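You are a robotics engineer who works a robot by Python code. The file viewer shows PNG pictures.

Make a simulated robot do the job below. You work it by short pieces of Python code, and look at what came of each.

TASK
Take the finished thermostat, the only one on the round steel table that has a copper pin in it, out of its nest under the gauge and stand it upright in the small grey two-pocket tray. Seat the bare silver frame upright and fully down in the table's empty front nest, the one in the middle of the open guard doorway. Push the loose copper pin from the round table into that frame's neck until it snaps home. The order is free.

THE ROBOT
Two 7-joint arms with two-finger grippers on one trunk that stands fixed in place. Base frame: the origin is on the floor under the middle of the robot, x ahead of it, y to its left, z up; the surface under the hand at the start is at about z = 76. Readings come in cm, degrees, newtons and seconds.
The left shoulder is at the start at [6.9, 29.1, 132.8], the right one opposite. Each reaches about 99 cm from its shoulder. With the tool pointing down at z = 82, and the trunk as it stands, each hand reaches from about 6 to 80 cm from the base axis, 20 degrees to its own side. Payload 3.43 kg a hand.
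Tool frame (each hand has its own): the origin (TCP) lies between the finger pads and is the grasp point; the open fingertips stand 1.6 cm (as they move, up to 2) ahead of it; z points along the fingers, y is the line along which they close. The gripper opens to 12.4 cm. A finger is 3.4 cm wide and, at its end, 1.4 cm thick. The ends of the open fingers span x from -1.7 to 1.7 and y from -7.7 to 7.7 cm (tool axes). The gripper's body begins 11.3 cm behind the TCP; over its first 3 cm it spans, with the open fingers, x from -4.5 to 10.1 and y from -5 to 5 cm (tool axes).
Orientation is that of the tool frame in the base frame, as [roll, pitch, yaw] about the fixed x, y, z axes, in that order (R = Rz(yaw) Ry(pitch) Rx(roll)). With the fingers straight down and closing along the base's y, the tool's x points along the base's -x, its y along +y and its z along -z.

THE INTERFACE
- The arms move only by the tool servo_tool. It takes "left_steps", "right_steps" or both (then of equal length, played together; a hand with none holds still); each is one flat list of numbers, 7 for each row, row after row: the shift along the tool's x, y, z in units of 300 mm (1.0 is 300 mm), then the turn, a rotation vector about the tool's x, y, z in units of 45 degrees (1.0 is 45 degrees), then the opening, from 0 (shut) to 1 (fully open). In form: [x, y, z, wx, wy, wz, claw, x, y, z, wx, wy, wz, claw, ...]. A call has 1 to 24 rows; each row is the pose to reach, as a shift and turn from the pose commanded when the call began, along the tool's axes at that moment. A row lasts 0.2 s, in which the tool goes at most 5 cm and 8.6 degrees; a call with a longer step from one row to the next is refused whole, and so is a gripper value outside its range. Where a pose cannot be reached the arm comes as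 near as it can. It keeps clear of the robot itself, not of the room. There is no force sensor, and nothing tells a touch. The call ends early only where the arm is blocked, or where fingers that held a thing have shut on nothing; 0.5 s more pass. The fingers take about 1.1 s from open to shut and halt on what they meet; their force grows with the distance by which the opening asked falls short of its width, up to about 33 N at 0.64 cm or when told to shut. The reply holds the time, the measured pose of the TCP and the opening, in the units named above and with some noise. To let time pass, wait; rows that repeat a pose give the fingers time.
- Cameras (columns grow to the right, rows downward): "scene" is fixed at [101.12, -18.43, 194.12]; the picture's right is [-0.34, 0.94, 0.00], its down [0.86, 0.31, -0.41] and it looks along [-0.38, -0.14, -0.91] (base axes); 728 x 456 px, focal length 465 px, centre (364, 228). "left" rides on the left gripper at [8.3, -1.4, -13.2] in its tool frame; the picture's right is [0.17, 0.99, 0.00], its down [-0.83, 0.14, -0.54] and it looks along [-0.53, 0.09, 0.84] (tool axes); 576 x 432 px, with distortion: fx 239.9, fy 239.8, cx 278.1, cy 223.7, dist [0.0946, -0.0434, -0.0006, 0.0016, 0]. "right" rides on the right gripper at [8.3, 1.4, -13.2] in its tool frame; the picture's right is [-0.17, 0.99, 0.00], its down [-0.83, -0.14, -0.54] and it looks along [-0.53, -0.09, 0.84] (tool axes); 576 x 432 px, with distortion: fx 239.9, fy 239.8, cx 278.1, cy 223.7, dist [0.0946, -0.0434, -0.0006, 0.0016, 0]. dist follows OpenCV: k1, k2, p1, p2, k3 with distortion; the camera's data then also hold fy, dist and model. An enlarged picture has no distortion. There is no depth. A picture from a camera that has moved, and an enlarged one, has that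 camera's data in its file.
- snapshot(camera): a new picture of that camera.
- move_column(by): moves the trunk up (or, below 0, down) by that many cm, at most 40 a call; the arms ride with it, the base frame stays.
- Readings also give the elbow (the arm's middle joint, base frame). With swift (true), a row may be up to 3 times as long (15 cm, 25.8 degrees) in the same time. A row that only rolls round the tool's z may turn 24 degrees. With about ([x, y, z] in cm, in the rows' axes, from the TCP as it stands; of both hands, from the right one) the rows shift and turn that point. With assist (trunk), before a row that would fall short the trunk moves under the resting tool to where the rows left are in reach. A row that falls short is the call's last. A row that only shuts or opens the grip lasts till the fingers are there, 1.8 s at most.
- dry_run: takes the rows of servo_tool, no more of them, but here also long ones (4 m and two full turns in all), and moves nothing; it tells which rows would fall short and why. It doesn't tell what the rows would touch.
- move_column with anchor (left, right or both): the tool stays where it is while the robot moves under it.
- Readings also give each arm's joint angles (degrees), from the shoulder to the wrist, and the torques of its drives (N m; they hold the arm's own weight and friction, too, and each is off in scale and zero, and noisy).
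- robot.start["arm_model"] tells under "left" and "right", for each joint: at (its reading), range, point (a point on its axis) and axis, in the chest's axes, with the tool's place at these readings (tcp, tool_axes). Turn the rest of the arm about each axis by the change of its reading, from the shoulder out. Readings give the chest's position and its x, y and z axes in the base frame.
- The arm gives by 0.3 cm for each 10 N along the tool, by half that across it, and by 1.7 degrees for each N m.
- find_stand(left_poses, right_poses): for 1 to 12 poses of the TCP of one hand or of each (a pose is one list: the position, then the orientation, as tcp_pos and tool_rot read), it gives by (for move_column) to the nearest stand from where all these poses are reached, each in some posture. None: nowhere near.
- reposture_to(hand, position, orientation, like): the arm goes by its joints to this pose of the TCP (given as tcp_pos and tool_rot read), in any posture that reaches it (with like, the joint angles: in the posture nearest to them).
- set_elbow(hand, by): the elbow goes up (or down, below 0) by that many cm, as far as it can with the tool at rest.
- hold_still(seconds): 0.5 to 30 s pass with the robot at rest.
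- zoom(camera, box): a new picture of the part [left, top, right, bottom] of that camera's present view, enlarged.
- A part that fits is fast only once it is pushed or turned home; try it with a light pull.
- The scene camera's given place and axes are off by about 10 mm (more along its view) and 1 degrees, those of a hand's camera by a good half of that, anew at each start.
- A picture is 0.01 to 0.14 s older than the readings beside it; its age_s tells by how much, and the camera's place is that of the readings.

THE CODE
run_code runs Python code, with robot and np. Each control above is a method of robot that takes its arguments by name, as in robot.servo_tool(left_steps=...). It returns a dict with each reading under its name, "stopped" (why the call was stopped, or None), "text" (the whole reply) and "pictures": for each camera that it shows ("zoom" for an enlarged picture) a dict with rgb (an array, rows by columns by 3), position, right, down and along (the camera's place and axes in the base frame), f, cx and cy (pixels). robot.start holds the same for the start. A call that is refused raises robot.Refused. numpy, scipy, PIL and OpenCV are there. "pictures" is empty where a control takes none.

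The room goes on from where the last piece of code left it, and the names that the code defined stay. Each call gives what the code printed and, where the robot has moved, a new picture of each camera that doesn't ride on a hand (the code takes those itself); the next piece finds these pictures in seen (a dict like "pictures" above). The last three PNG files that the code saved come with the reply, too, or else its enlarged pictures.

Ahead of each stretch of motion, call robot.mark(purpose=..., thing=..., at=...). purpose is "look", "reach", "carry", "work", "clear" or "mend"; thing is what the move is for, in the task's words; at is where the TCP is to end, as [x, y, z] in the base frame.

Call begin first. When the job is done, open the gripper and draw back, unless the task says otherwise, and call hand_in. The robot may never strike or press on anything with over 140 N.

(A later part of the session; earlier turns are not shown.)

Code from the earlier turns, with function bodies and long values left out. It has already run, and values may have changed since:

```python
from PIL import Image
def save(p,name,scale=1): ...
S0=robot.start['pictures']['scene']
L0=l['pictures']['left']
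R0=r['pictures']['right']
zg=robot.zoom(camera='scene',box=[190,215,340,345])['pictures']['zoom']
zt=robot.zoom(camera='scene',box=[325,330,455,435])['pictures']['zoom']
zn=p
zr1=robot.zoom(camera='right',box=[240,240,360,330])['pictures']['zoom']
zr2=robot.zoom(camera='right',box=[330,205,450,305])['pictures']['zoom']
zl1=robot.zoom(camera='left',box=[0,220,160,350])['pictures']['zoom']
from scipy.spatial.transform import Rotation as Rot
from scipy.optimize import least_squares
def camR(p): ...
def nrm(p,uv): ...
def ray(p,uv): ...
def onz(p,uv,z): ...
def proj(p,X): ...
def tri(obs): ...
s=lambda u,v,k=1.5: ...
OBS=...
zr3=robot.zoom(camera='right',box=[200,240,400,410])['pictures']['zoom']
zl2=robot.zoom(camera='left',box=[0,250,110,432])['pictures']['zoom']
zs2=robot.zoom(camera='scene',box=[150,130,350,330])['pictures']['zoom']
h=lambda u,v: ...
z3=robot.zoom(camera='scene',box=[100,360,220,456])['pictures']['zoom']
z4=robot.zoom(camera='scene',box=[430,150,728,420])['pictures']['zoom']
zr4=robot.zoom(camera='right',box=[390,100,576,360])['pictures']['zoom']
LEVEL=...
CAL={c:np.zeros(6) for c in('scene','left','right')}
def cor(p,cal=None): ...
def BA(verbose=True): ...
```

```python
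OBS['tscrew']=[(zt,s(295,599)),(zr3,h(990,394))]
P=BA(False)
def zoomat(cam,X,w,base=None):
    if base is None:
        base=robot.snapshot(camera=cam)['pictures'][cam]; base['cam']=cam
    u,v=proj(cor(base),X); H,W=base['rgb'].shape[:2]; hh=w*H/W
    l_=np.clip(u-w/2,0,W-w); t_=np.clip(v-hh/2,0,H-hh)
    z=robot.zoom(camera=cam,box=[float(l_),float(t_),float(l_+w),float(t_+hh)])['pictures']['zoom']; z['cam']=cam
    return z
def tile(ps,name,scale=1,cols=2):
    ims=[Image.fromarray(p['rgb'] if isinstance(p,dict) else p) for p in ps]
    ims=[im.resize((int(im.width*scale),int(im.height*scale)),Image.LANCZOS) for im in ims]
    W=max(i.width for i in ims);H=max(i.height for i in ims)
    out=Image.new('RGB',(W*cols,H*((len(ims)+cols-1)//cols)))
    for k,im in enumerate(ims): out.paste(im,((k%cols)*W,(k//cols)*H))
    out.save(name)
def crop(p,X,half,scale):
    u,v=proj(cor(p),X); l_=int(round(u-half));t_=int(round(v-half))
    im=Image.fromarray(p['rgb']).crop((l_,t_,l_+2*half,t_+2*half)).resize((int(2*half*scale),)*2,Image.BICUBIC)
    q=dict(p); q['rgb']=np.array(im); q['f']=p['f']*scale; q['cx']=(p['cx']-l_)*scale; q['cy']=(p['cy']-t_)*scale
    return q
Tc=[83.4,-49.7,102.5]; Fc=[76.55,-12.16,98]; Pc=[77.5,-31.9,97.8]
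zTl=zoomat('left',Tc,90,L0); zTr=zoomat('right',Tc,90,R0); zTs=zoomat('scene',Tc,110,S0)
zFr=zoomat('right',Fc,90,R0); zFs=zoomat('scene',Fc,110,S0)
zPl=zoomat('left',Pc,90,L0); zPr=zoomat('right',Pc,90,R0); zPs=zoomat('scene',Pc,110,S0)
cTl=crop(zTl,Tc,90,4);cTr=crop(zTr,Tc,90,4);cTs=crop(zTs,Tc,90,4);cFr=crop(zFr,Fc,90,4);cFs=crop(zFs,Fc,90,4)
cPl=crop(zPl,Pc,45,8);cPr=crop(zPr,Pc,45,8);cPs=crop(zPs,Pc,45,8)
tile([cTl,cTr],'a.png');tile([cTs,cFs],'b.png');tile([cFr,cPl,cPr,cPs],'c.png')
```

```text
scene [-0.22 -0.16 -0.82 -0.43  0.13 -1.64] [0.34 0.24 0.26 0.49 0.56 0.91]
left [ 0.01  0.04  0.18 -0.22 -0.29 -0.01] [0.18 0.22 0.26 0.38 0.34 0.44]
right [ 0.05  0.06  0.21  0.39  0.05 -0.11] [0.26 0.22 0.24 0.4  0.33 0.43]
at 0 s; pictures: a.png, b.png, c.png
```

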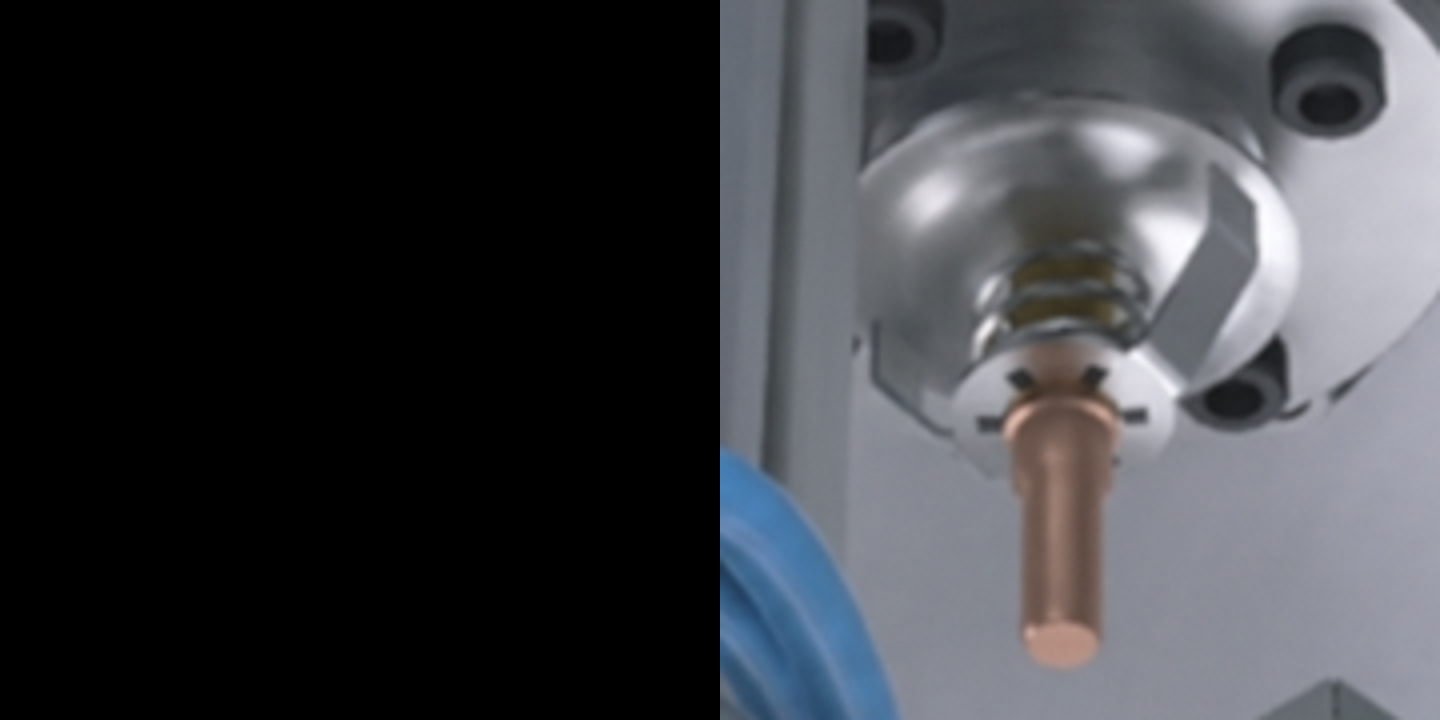

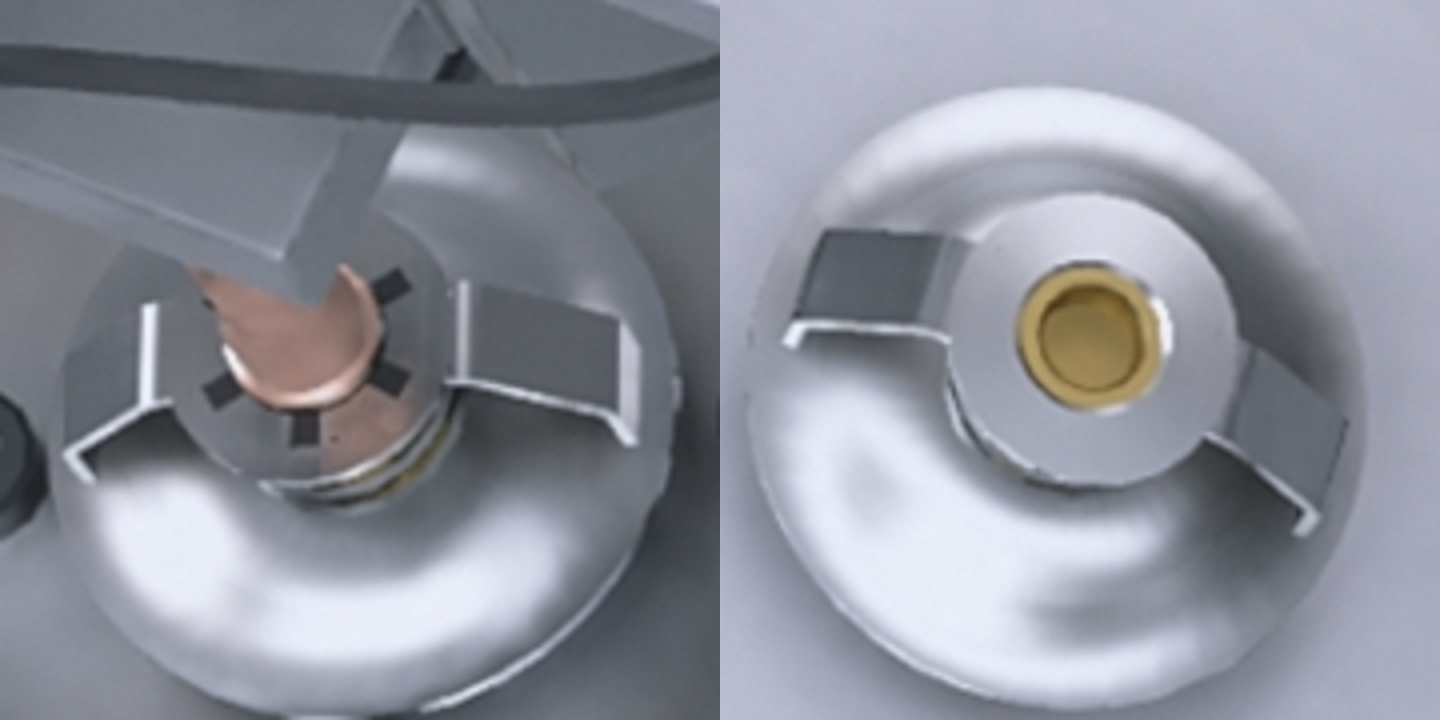

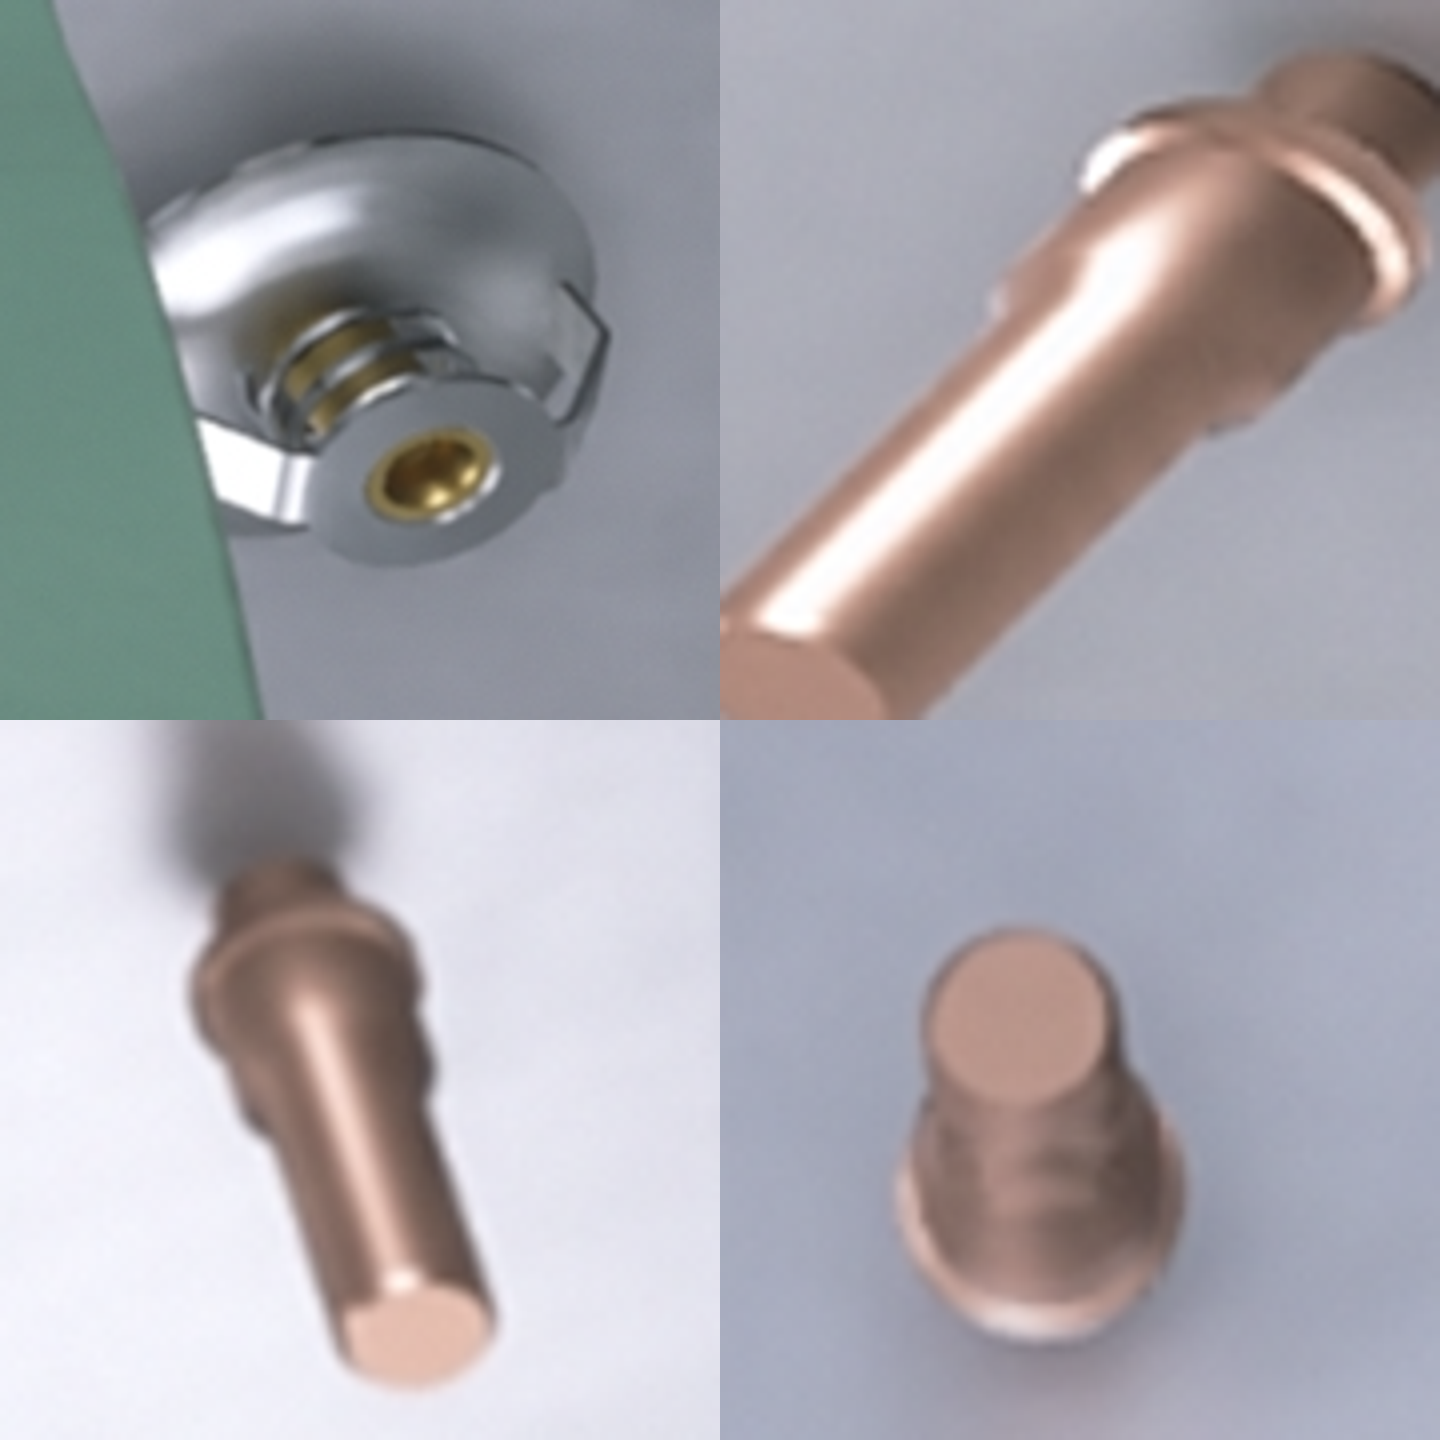

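```python
def T(*obs): return tri([(cor(p),uv) for p,uv in obs])
def Z(p,uv,z): return onz(cor(p),uv,z)
for n in ('pintop','n1ring','frametop','Tpin','tray1','tray2','tscrew','n1a'): print(n,P[n])
print('frame top',T((cFs,(372,338)),(cFr,(432,474))))
print('frame flange',T((cFs,(337,398)),(cFr,(350,333))))
print('T neck',T((cTs,(303,338)),(cTr,(342,422))))
print('T flange',T((cTs,(365,425)),(cTr,(345,265))))
print('pin bottom',T((zr1,s(725,166)),(zl1,s(381,268))))
print('flange d',np.linalg.norm(Z(cFs,(28,398),97.3)-Z(cFs,(646,398),97.3)),'neck d',np.linalg.norm(Z(cFs,(228,338),99.6)-Z(cFs,(519,338),99.6)),'hole',np.linalg.norm(Z(cFs,(318,338),99.6)-Z(cFs,(424,338),99.6)))
print('pin d',np.linalg.norm(Z(cPs,(200,300),99.4)-Z(cPs,(402,300),99.4)),'collar',np.linalg.norm(Z(cPs,(175,480),97)-Z(cPs,(466,480),97)))
print('frame arms',Z(cFs,(90,275),98.3),Z(cFs,(610,470),98.3))
print('T arms',Z(cTs,(68,405),102),Z(cTs,(622,368),102))
print('nest ring in/out',np.linalg.norm(Z(zn,(342,136),101)-Z(zn,(401,136),101)),np.linalg.norm(Z(zn,(330,136),101)-Z(zn,(413,136),101)))
print('tray pockets',Z(zt,s(442,225),97),Z(zt,s(546,444),97),np.linalg.norm(Z(zt,s(393,225),97)-Z(zt,s(493,225),97)),np.linalg.norm(Z(zt,s(368,225),97)-Z(zt,s(517,225),97)))
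for uv in [(567,433),(517,401)]:
    print('gauge corner',T((cTs,(310,305)),(zr3,h(*uv))), T((cTs,(283,258)),(zr3,h(*uv))))
for z in (106,108,110,112,114,116,118): print(z,Z(zr3,h(517,401),z),Z(zr3,h(567,433),z),Z(zr3,h(650,515),z),Z(cTs,(310,305),z),Z(zl2,h(40,668),z))
print('green plate corner',T((z4,h(680,187)),(zr4,h(873,530))),T((z4,h(668,212)),(zr4,h(815,488))))
print('green plate c2',T((z4,h(783,722)),(zr4,h(866,815))))
print('left post foot',T((z4,h(748,478)),(zr4,h(556,100))))
print('right post foot',Z(zs2,h(1012,408),78.3),Z(zs2,h(1030,372),78.3),Z(zs2,h(975,398),78.3))
zl5=robot.zoom(camera='left',box=[0,300,90,432])['pictures']['zoom']; zl5['cam']='left'; save(zl5,'a.png',2)
zs5=robot.zoom(camera='scene',box=[205,215,325,290])['pictures']['zoom']; zs5['cam']='scene'; save(zs5,'b.png',2)
zr5=robot.zoom(camera='right',box=[255,305,355,400])['pictures']['zoom']; zr5['cam']='right'; save(zr5,'c.png',2)
```

```text
pintop [ 77.68 -32.03  99.32]
n1ring [ 69.98 -22.93 100.85]
frametop [ 76.7  -12.25  99.54]
Tpin [ 83.59 -49.91 105.73]
tray1 [ 84.05 -21.02  96.73]
tray2 [ 89.17 -25.86  96.89]
tscrew [100.76 -21.33  96.79]
n1a [ 68.77 -26.04 100.46]
frame top (array([ 76.73, -12.21,  99.46]), array([0.01, 0.01]))
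frame flange (array([ 76.72, -12.1 ,  97.48]), array([0.11, 0.11]))
T neck (array([ 83.53, -49.94, 103.15]), array([0.03, 0.03]))
T flange (array([ 83.59, -49.89, 101.09]), array([0., 0.]))
pin bottom (array([ 77.76, -31.97,  96.28]), array([0.04, 0.04]))
flange d 4.945800139072981 neck d 2.2788881621272896 hole 0.8301093695387506
pin d 0.8117390077211589 collar 1.1949400070820768
frame arms [ 76.74 -14.38  98.3 ] [ 76.76 -10.07  98.3 ]
T arms [ 84.45 -51.84 102.  ] [ 82.63 -47.9  102.  ]
nest ring in/out 3.0346854979109263 4.2691338472751355
tray pockets [ 89.   -20.96  97.  ] [ 93.95 -15.74  97.  ] 3.147038928637243 4.689083181307003
gauge corner (array([ 84.28, -46.52, 108.69]), array([1.56, 1.56])) (array([ 84.06, -46.64, 108.91]), array([1.7, 1.7]))
gauge corner (array([ 83.94, -48.01, 106.64]), array([0.8, 0.8])) (array([ 83.72, -48.13, 106.86]), array([0.95, 0.95]))
106 [ 84.38 -47.32 106.  ] [ 87.21 -45.29 106.  ] [ 94.64 -41.92 106.  ] [ 83.85 -49.07 106.  ] [114.36 -66.08 106.  ]
108 [ 81.71 -47.   108.  ] [ 84.38 -45.07 108.  ] [ 91.43 -41.88 108.  ] [ 84.26 -48.38 108.  ] [108.72 -61.08 108.  ]
110 [ 79.03 -46.68 110.  ] [ 81.56 -44.85 110.  ] [ 88.23 -41.84 110.  ] [ 84.66 -47.7  110.  ] [103.08 -56.09 110.  ]
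112 [ 76.35 -46.36 112.  ] [ 78.74 -44.64 112.  ] [ 85.02 -41.8  112.  ] [ 85.07 -47.02 112.  ] [ 97.44 -51.09 112.  ]
114 [ 73.68 -46.04 114.  ] [ 75.92 -44.42 114.  ] [ 81.81 -41.75 114.  ] [ 85.47 -46.34 114.  ] [ 91.8  -46.09 114.  ]
116 [ 71.   -45.72 116.  ] [ 73.09 -44.21 116.  ] [ 78.61 -41.71 116.  ] [ 85.88 -45.66 116.  ] [ 86.16 -41.09 116.  ]
118 [ 68.32 -45.4  118.  ] [ 70.27 -43.99 118.  ] [ 75.4  -41.67 118.  ] [ 86.28 -44.98 118.  ] [ 80.52 -36.1  118.  ]
green plate corner (array([ 58.46,  -9.17, 121.17]), array([0.01, 0.01])) (array([ 58.58,  -9.  , 118.56]), array([0.08, 0.08]))
green plate c2 (array([ 82.92,   2.72, 118.71]), array([0.04, 0.04]))
left post foot (array([55.29,  7.52, 76.07]), array([0.34, 0.34]))
right post foot [ 56.06 -50.97  78.3 ] [ 53.42 -50.9   78.3 ] [ 56.24 -53.34  78.3 ]
at 0 s; pictures: a.png, b.png, c.png
```

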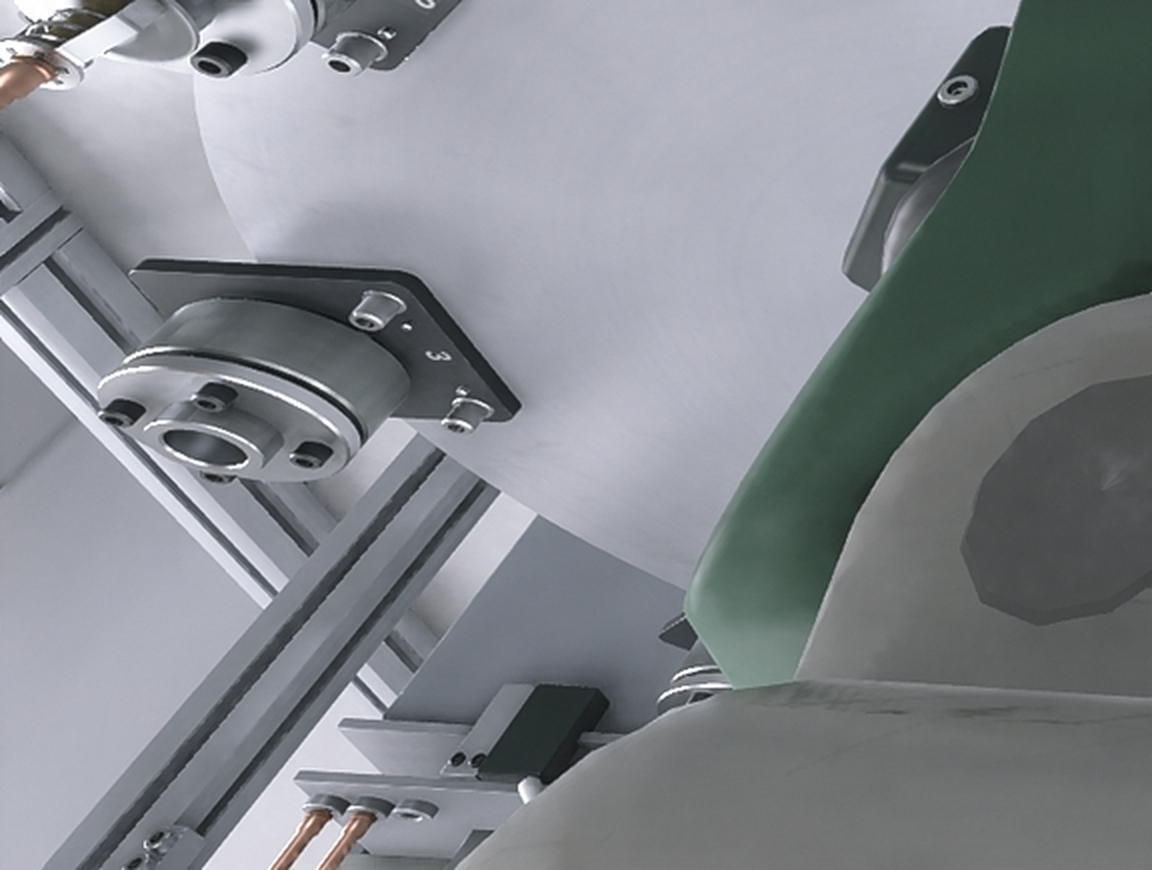

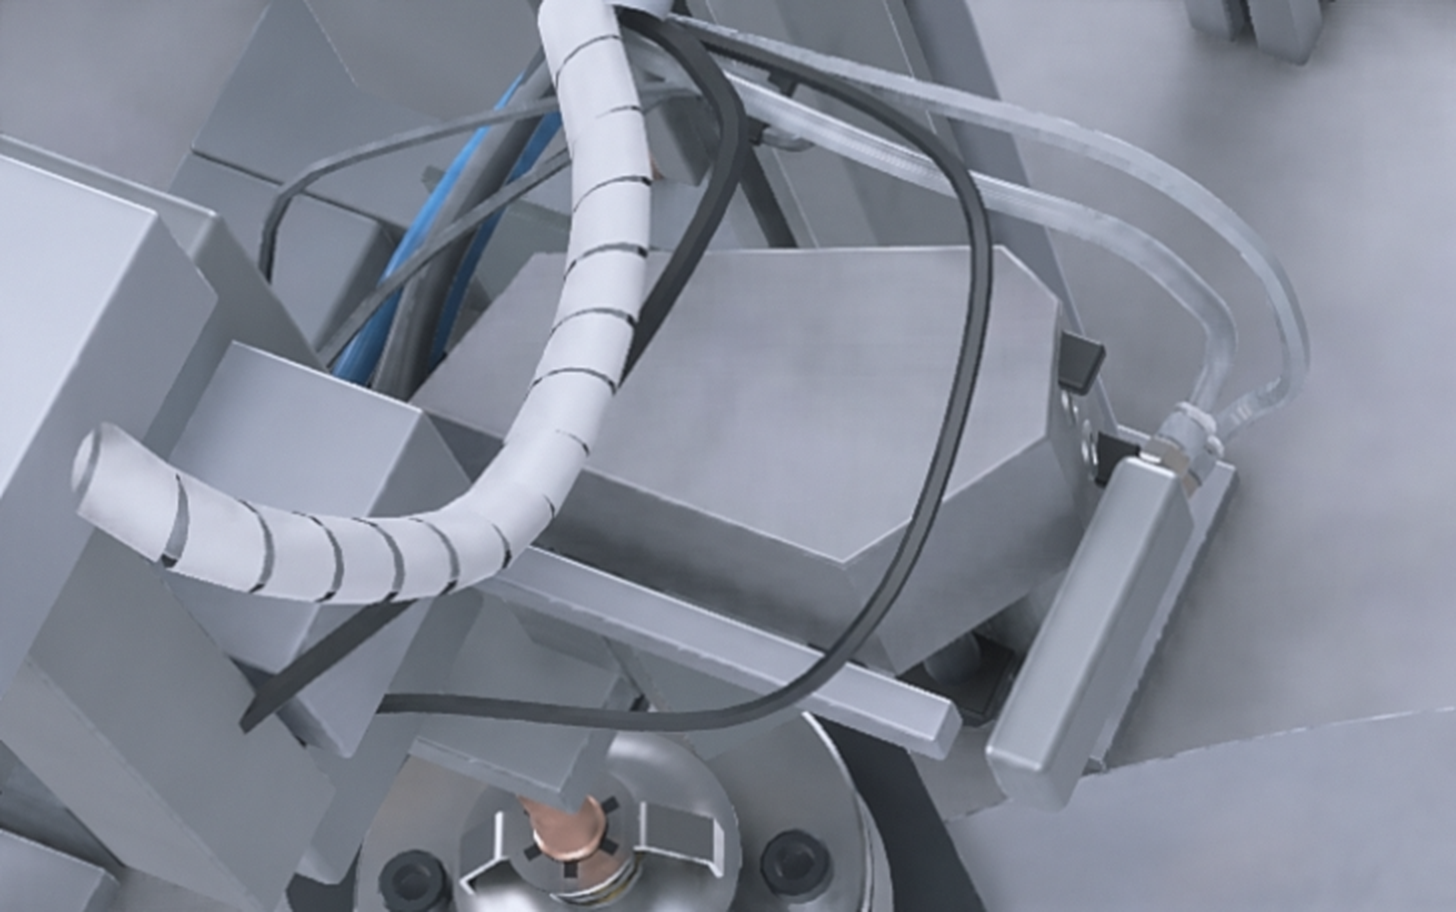

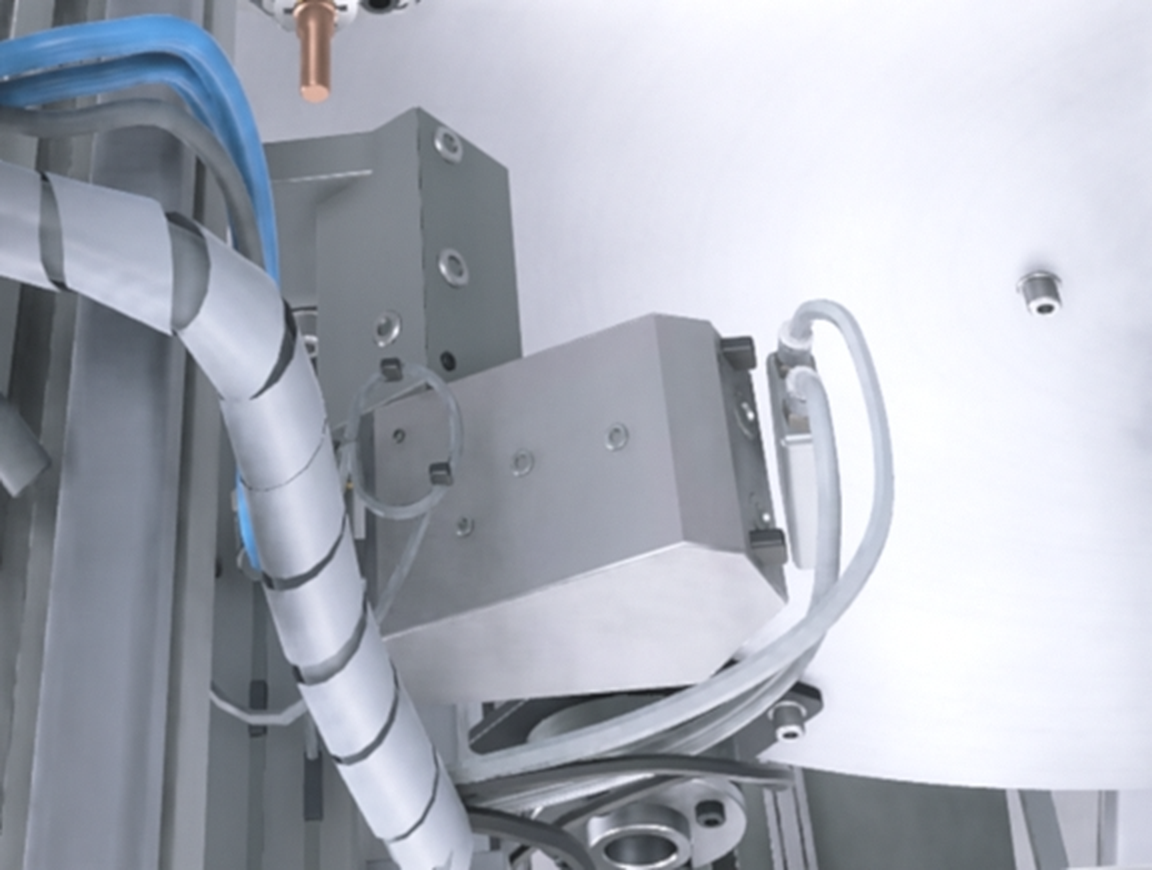

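```python
zf1=robot.zoom(camera='scene',box=[295,0,415,75])['pictures']['zoom']; zf1['cam']='scene'
zf2=robot.zoom(camera='scene',box=[540,30,728,175])['pictures']['zoom']; zf2['cam']='scene'
tile([zf1,zf2],'a.png',1.5,1)
zf3=robot.zoom(camera='right',box=[130,160,430,330])['pictures']['zoom']; zf3['cam']='right'; save(zf3,'b.png',2)
zf4=robot.zoom(camera='scene',box=[130,0,400,260])['pictures']['zoom']; zf4['cam']='scene'; save(zf4,'c.png',2)
```

```text
at 0 s; pictures: a.png, b.png, c.png
```

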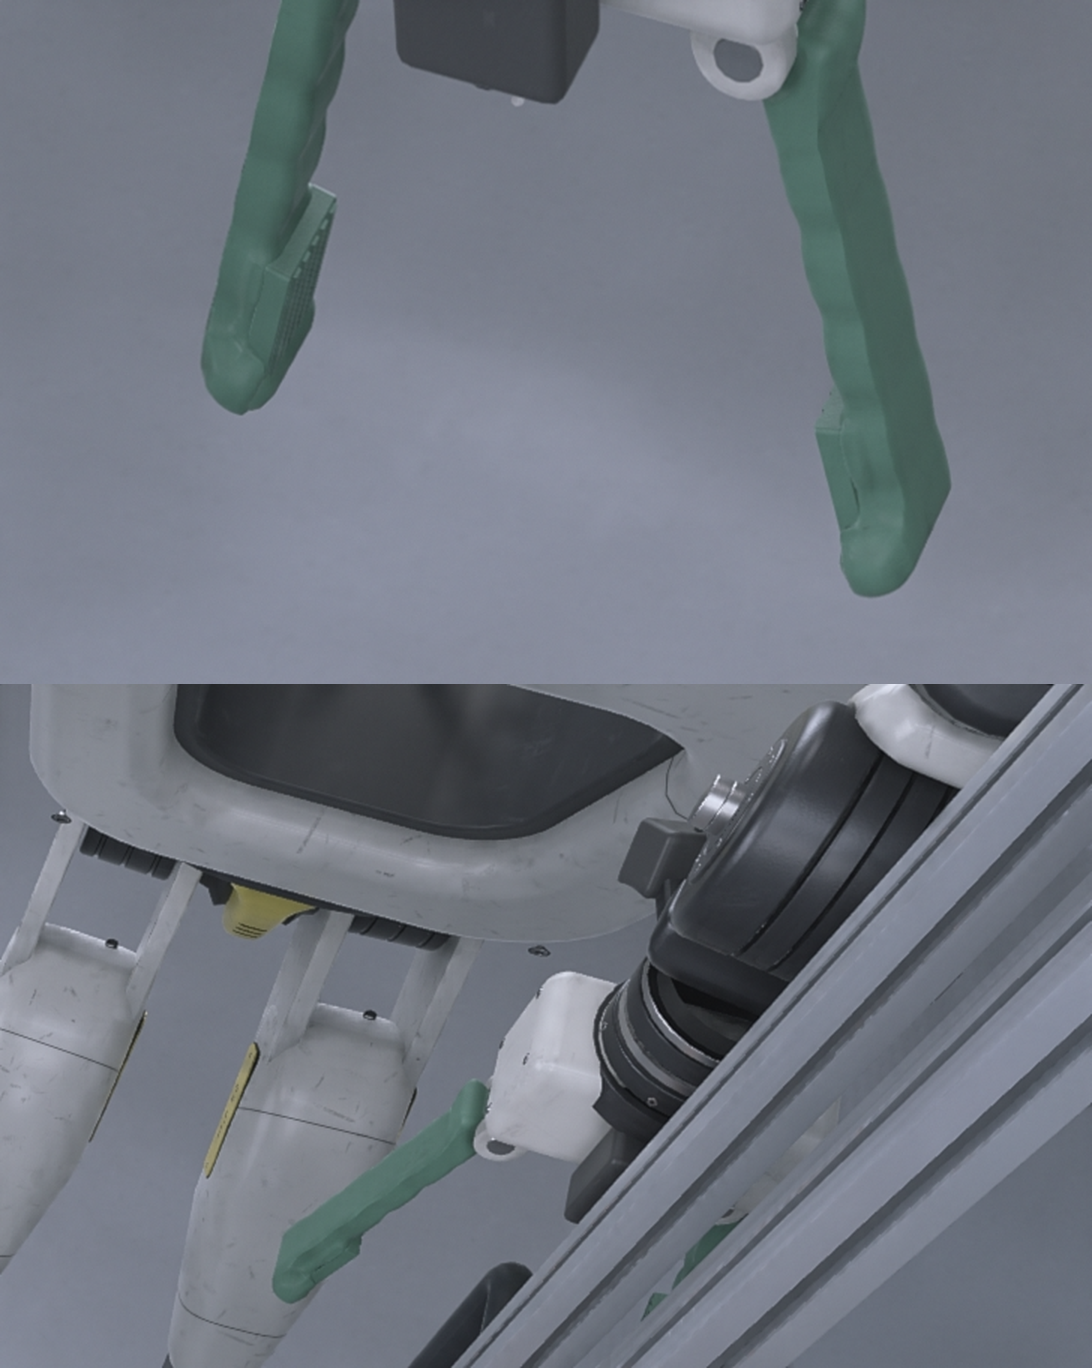

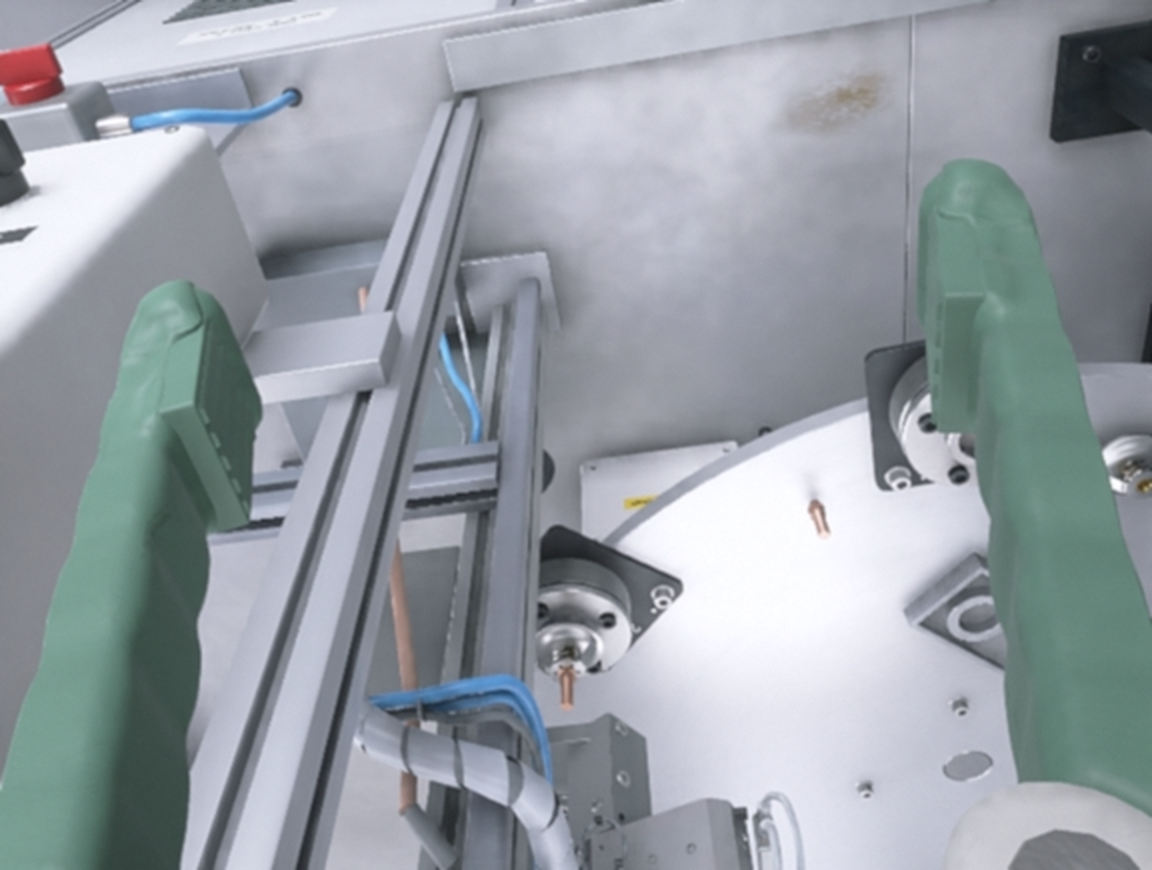

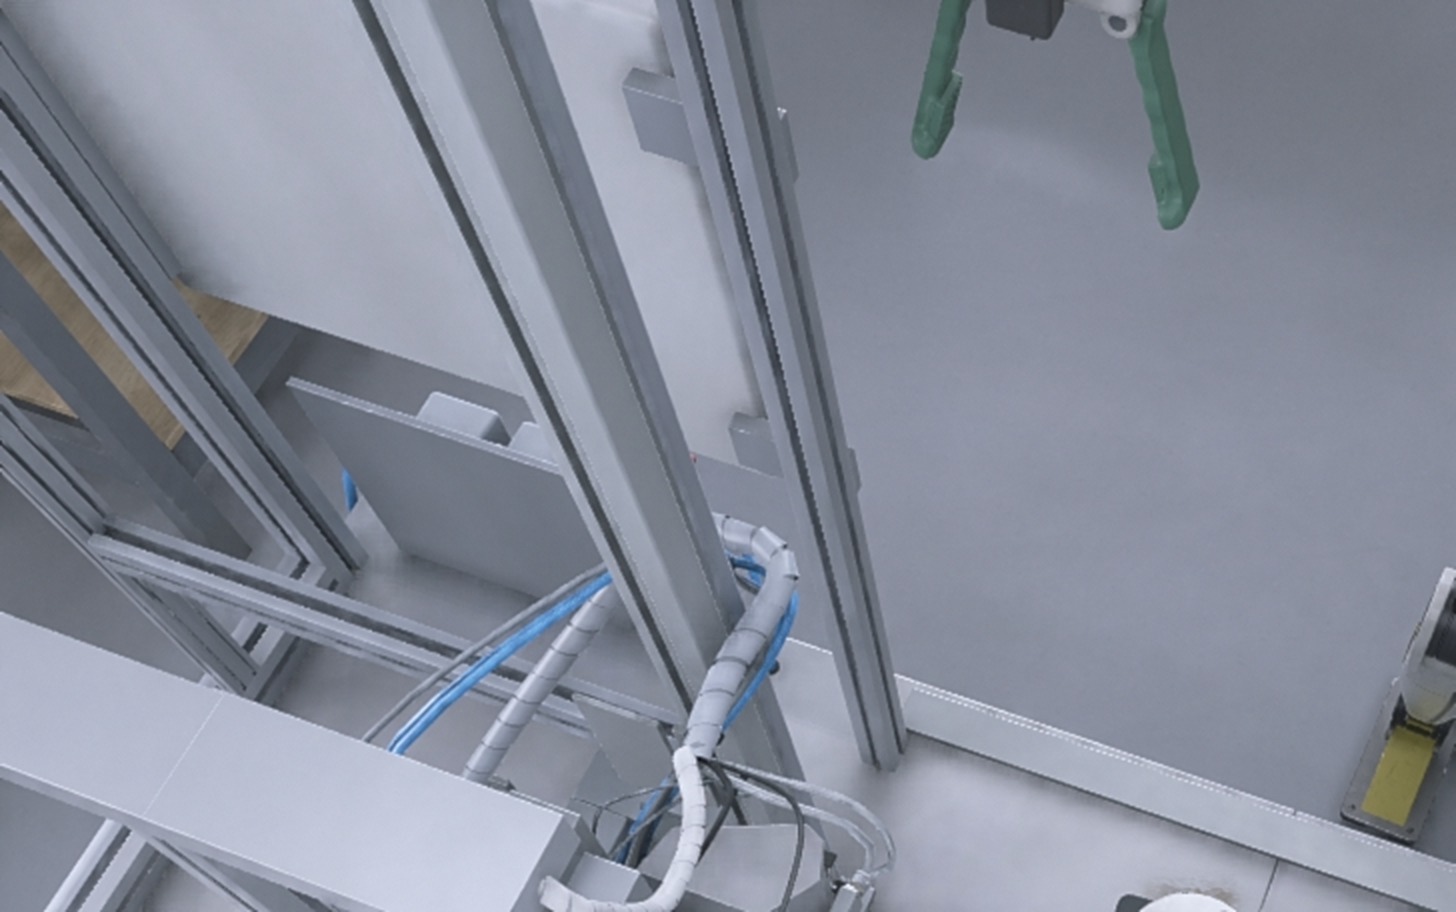

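```python
def Rm(rpy): return Rot.from_euler('xyz',rpy,degrees=True).as_matrix()
p0=np.array(robot.start['right_tcp_pos']);Rr0=Rm(robot.start['right_tool_rot'])
tl=lambda X:Rr0.T@(X-p0)
for a,b in [((336,196),(189,403)),((287,280),(248,523)),((818,431),(940,432))]:
    X,e=T((zf1,s(*a)),(zf3,h(*b)));print('pad',tl(X),e)
print('post foot',T((zf4,h(906,745)),(zf3,h(476,95))))
for z in (76,78): print('col foot',Z(zf3,h(538,283),z),Z(zf3,h(520,283),z),Z(zf3,h(493,308),z))
def vline(obs):
    A=[];b=[]
    for p,uv in obs:
        o,d=ray(cor(p),uv); n=np.array([-d[1],d[0]]); n/=np.linalg.norm(n);A.append(n);b.append(n@o[:2])
    return np.linalg.lstsq(np.array(A),np.array(b),rcond=None)[0]
print('col +y edge',vline([(zf3,h(538,600)),(zf4,h(640,330))]))
print('post +y edge',vline([(zf3,h(400,520)),(zf4,h(830,370))]))
print('tube apex',T((zs5,h(1305,365)),(zr5,h(835,310))),T((zs5,h(1240,215)),(zr5,h(885,490))))
print('fitting',T((zs5,h(1195,415)),(zr5,h(803,380))),T((zs5,h(1210,445)),(zr5,h(795,335))))
print('cyl far top',T((zs5,h(1045,772)),(zr5,h(815,568))),T((zs5,h(988,752)),(zr5,h(797,568))))
print('hex bottom',vline([(zs5,h(1003,248)),(zr5,h(655,315))]),Z(zr5,h(655,315),117))
print('bundle',T((zf4,h(788,570)),(zr3,h(400,490))),T((zf4,h(700,750)),(zr3,h(530,835))))
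print('blue',T((zf4,h(797,600)),(zr3,h(400,365))))
# other plates
print('grey box',T((z4,h(727,415)),(zr4,h(895,722))),T((z4,h(745,372)),(zr4,h(925,682))))
```

```text
pad [ 1.06 -5.46 -1.74] [0.08 0.08]
pad [-1.4  -5.46 -1.75] [0.11 0.11]
pad [-1.33  5.65 -1.83] [0.06 0.06]
post foot (array([ 52.64, -51.52,  75.76]), array([0.1, 0.1]))
col foot [ 68.65 -49.8   76.  ] [ 68.4  -51.26  76.  ] [ 70.34 -53.94  76.  ]
col foot [ 67.6  -49.55  78.  ] [ 67.36 -50.96  78.  ] [ 69.24 -53.57  78.  ]
col +y edge [ 68.76 -48.88]
post +y edge [ 53.83 -50.66]
tube apex (array([ 76.16, -38.11, 117.75]), array([0.09, 0.09])) (array([ 75.65, -38.38, 121.75]), array([0.4, 0.4]))
fitting (array([ 77.62, -39.04, 118.29]), array([0.04, 0.04])) (array([ 77.67, -38.97, 117.29]), array([0.03, 0.03]))
cyl far top (array([ 83.54, -38.97, 118.82]), array([0.24, 0.24])) (array([ 83.54, -39.58, 118.86]), array([0.01, 0.01]))
hex bottom [ 77.33 -41.75] [ 76.97 -41.74 117.  ]
bundle (array([ 65.  , -48.37, 122.96]), array([0.08, 0.08])) (array([ 77.32, -46.54, 126.78]), array([0.11, 0.11]))
blue (array([ 64.58, -48.57, 119.07]), array([0.05, 0.05]))
grey box (array([ 70.1 ,  -3.89, 121.53]), array([0.05, 0.05])) (array([ 67.59,  -3.63, 121.46]), array([0.03, 0.03]))
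at 0 s; pictures: none, as the robot has not moved
```

```python
from scipy.spatial.transform import Slerp
from scipy.interpolate import PchipInterpolator
def ori(psi,th):
    a,t=np.radians([psi,th]); z=np.array([np.cos(t)*np.cos(a),np.cos(t)*np.sin(a),-np.sin(t)]); y=np.array([-np.sin(a),np.cos(a),0]); return np.stack([np.cross(y,z),y,z],1)
# state: x,y,z,heading,tilt,width
CMD=np.array([*p0,0,90,12.4]); LAST=robot.start
def rows_for(states,frm=None):
    c=CMD if frm is None else frm; R=ori(c[3],c[4]); out=[]
    for q in states:
        out+=list(R.T@(q[:3]-c[:3])/30)+list(np.degrees(Rot.from_matrix(R.T@ori(q[3],q[4])).as_rotvec())/45)+[float(np.clip(q[5]/12.4,0,1))]
    return [float(v) for v in out]
def path(wps,v=3.5,w=7.0,frm=None,nmin=2):
    W=np.array([CMD if frm is None else frm]+[np.array(q,float) for q in wps])
    ang=lambda a,b:np.degrees(Rot.from_matrix(ori(a[3],a[4]).T@ori(b[3],b[4])).magnitude())
    d=[max(np.linalg.norm(b[:3]-a[:3])/v,ang(a,b)/w,1e-3) for a,b in zip(W,W[1:])]
    t=np.r_[0,np.cumsum(d)]; f=PchipInterpolator(t,W)
    n=max(nmin,int(np.ceil(t[-1]*1.25)))
    while True:
        vel=np.minimum(1,np.minimum(np.arange(1,n+1),np.arange(n,0,-1))/3); u=np.cumsum(vel)/vel.sum()
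        Q=f(u*t[-1]); A=np.vstack([W[0],Q])
        if all(np.linalg.norm(b[:3]-a[:3])<4.9 and ang(a,b)<8.4 for a,b in zip(A,A[1:])): return Q
        n+=1
def show(r):
    print('t',r['time'],'stopped',r['stopped'],'tcp',r['right_tcp_pos'],'err',np.array(r['right_tcp_pos'])-CMD[:3],'rot err',np.degrees(Rot.from_matrix(Rm(r['right_tool_rot'])@ori(CMD[3],CMD[4]).T).as_rotvec()),'w',r['right_width'])
    print('  q',r['right_joint angles'],'tau',r['right_joint torques'],'elbow',r['right_elbow'],'chest',r['chest position'])
def play(Q):
    global CMD,LAST
    assert len(Q)<=24,len(Q)
    r=robot.servo_tool(right_steps=rows_for(Q)); CMD=np.array(Q[-1],float); LAST=r; show(r)
    if r['stopped']: print(r['text'])
    return r
def go(wps,**k): return play(path(wps,**k))
for name,st in [('preframe',[76,-16,108,80,65,5]),('frame',[76.7,-12.2,100,80,65,5]),('nest',[70,-22.9,104,10,65,5]),('pin',[77.7,-32,99,8,60,5]),('T',[83.5,-49.9,104,-40,29,5]),('tray',[94,-15.7,100.3,0,29,5])]:
    Q=path([st]); print(name,len(Q)); d=robot.dry_run(right_steps=rows_for(Q)); print(d['text'], [k for k in d])
```

```text
preframe 18
right hand would fall short: row 14, 15, 16, 17, 18 (row 14: joint 2 at its end (1 is at the shoulder); short by 2.4 cm and 4.0 degrees; another posture of the arm reaches the last pose; with assist the robot looks for a place from which the rows are in reach) ['stopped', 'text', 'right hand would fall short', 'pictures']
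frame 21
right hand would fall short: row 15, 16, 17, 18, 19, 20, 21 (row 15: joint 2 at its end (1 is at the shoulder); short by 1.0 cm and 1.0 degrees; another posture of the arm reaches the last pose; with assist the robot looks for a place from which the rows are in reach) ['stopped', 'text', 'right hand would fall short', 'pictures']
nest 16
every row is in reach ['stopped', 'text', 'every row is in reach', 'pictures']
pin 18
every row is in reach ['stopped', 'text', 'every row is in reach', 'pictures']
T 19
every row is in reach ['stopped', 'text', 'every row is in reach', 'pictures']
tray 25
Traceback (most recent call last):
  File "code12", line 35, in <module>
    Q=path([st]); print(name,len(Q)); d=robot.dry_run(right_steps=rows_for(Q)); print(d['text'], [k for k in d])
                                        ~~~~~~~~~~~~~^^^^^^^^^^^^^^^^^^^^^^^^^
Refused: steps must be a list of 7 to 168 entries
at 0 s; pictures: scene
```

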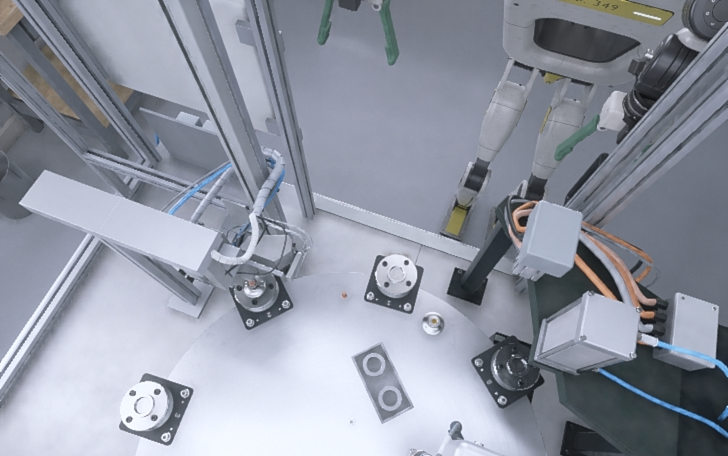

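```python
AM=robot.start['arm_model']['right']; Q0=np.array(AM['at']); LIM=np.array(AM['range']); PT=np.array(AM['point']); AX=np.array(AM['axis']); AX/=np.linalg.norm(AX,axis=1)[:,None]
def fk(q,rd=None):
    rd=rd or LAST; Rc=np.array(rd['chest axes']).T; pc=np.array(rd['chest position'])
    R=Rc.copy(); t=pc.copy(); pts=[]; axs=[]
    Ms=Rot.from_rotvec(AX*np.radians(np.array(q)-Q0)[:,None]).as_matrix()
    for i in range(7):
        pts.append(R@PT[i]+t); axs.append(R@AX[i]); M=Ms[i]; t=t+R@(PT[i]-M@PT[i]); R=R@M
    return R@np.array(AM['tcp'])+t,R@np.array(AM['tool_axes']).T,np.array(pts),np.array(axs)
print(fk(Q0)[:3])
def ik(st,q0,rd=None,wq=0.002,elbow=None):
    Rt=ori(st[3],st[4])
    def f(q):
        p,R,pts,_=fk(q,rd); r=[p-st[:3],np.degrees(Rot.from_matrix(R@Rt.T).as_rotvec())*0.5,(q-q0)*wq]
        if elbow is not None: r.append((pts[3]-elbow)*0.01)
        return np.concatenate(r)
    res=least_squares(f,np.clip(q0,LIM[:,0]+.1,LIM[:,1]-.1),bounds=(LIM[:,0],LIM[:,1]),max_nfev=60)
    return res.x,np.linalg.norm(res.fun[:6])
rng=np.random.default_rng(0)
KEY=[('frame80',[76.7,-12.2,100,80,65,5]),('nest',[70,-22.9,104,10,65,5]),('T',[83.5,-49.9,104,-40,29,5]),('tray',[94,-15.7,100.3,0,29,5])]
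for name,st in KEY:
    print(name); sols=[]
    for k in range(30):
        q,e=ik(np.array(st),Q0 if k==0 else rng.uniform(LIM[:,0],LIM[:,1]),wq=0.0003)
        if e<0.1: sols.append(q)
    for q in sorted(sols,key=lambda q:q[1])[::2]: print('  ',q.round(0),fk(q)[2][3].round(0),'margin',np.minimum(q-LIM[:,0],LIM[:,1]-q).min().round(0))
zr6=robot.zoom(camera='right',box=[0,110,300,432])['pictures']['zoom']; zr6['cam']='right'; save(zr6,'a.png',2)
```

```text
(array([ 41.02, -42.58, 131.31]), array([[-1.,  0.,  0.],
       [ 0.,  1.,  0.],
       [-0.,  0., -1.]]), array([[  6.92, -21.5 , 132.82],
       [  6.92, -28.99, 132.82],
       [  7.79, -36.33, 141.68],
       [ 12.8 , -52.43, 162.93],
       [ 36.53, -38.32, 160.92],
       [ 41.02, -42.58, 155.81],
       [ 41.02, -42.58, 150.31]]))
frame80
   [  99.  -15.   25.   23.   70.  -86. -144.] [ 44. -20. 126.] margin 8.0
   [ 110.  -10.   55.    3.   71.  -57. -149.] [ 45. -25. 132.] margin 1.0
   [106.   1.  -7.   2. -71. -57. -11.] [ 45. -29. 130.] margin 0.0
   [ 114.    3. -103.   23.  -70.   33.   36.] [ 45. -28. 132.] margin 14.0
   [ 114.    4. -104.   25.  -69.   33.   38.] [ 46. -28. 132.] margin 15.0
   [ 117.    7. -111.   34.  -61.   37.   47.] [ 46. -30. 133.] margin 23.0
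   [ 126.    8. -141.   51.  -23.   47.   82.] [ 45. -32. 138.] margin 6.0
nest
   [  62.  -10.    8.   97.  -23. -110.    7.] [ 32. -22. 104.] margin 5.0
   [  67.    9.  -27.   94.   54. -114.  -36.] [ 35. -33. 106.] margin 1.0
   [105.  33. -71.  88. -84. -26. 129.] [ 41. -47. 128.] margin 0.0
   [ 123.   33. -103.   92.  -65.  -12.  138.] [ 41. -48. 137.] margin 19.0
   [120.  34. -96.  91. -69. -14. 136.] [ 41. -48. 135.] margin 15.0
   [118.  34. -93.  91. -71. -16. 135.] [ 41. -48. 134.] margin 13.0
   [-55. 147.  75.  93. -64. -11. 139.] [ 40. -47. 138.] margin 0.0
   [-55. 147.  75.  93. -64. -11. 139.] [ 40. -47. 138.] margin 0.0
   [-55. 147.  75.  93. -64. -11. 139.] [ 40. -47. 138.] margin 0.0
T
   [ 78. -19.  40.  70.  41. -23. -51.] [ 38. -18. 113.] margin 4.0
   [ 71.  -9.  19.  69.  48. -33. -35.] [ 37. -24. 109.] margin 14.0
   [ 69.  -4.   9.  68.  50. -39. -26.] [ 36. -27. 108.] margin 19.0
   [ 68.  18. -27.  70.  43. -62.  14.] [ 34. -40. 108.] margin 41.0
   [ 72.  30. -42.  73.  22. -70.  47.] [ 34. -46. 111.] margin 45.0
   [ 75.  34. -48.  74.   7. -72.  65.] [ 34. -49. 113.] margin 43.0
   [ 81.  38. -56.  74. -12. -72.  88.] [ 35. -51. 117.] margin 43.0
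   [100.  39. -83.  70. -42. -63. 131.] [ 38. -51. 125.] margin 41.0
   [-66. 145.  71.  68. -50. -51. 155.] [ 40. -48. 131.] margin 0.0
   [-63. 147.  64.  68. -50. -48. 160.] [ 41. -48. 133.] margin 0.0
tray
   [ 77. -23.  23.  47.  20. -28. -37.] [ 37. -15. 113.] margin 0.0
   [ 74. -13.  -3.  47.  16. -35.  -9.] [ 37. -20. 111.] margin 10.0
   [ 75.  -4. -22.  48.  10. -39.  15.] [ 38. -25. 111.] margin 19.0
   [ 78.   2. -37.  49.   3. -41.  34.] [ 39. -29. 112.] margin 25.0
   [ 79.   4. -41.  49.   1. -41.  40.] [ 40. -30. 113.] margin 27.0
   [ 86.   9. -58.  48.  -6. -40.  62.] [ 41. -32. 116.] margin 32.0
   [102.  11. -97.  47. -18. -33. 107.] [ 44. -33. 124.] margin 34.0
at 0 s; pictures: a.png
```

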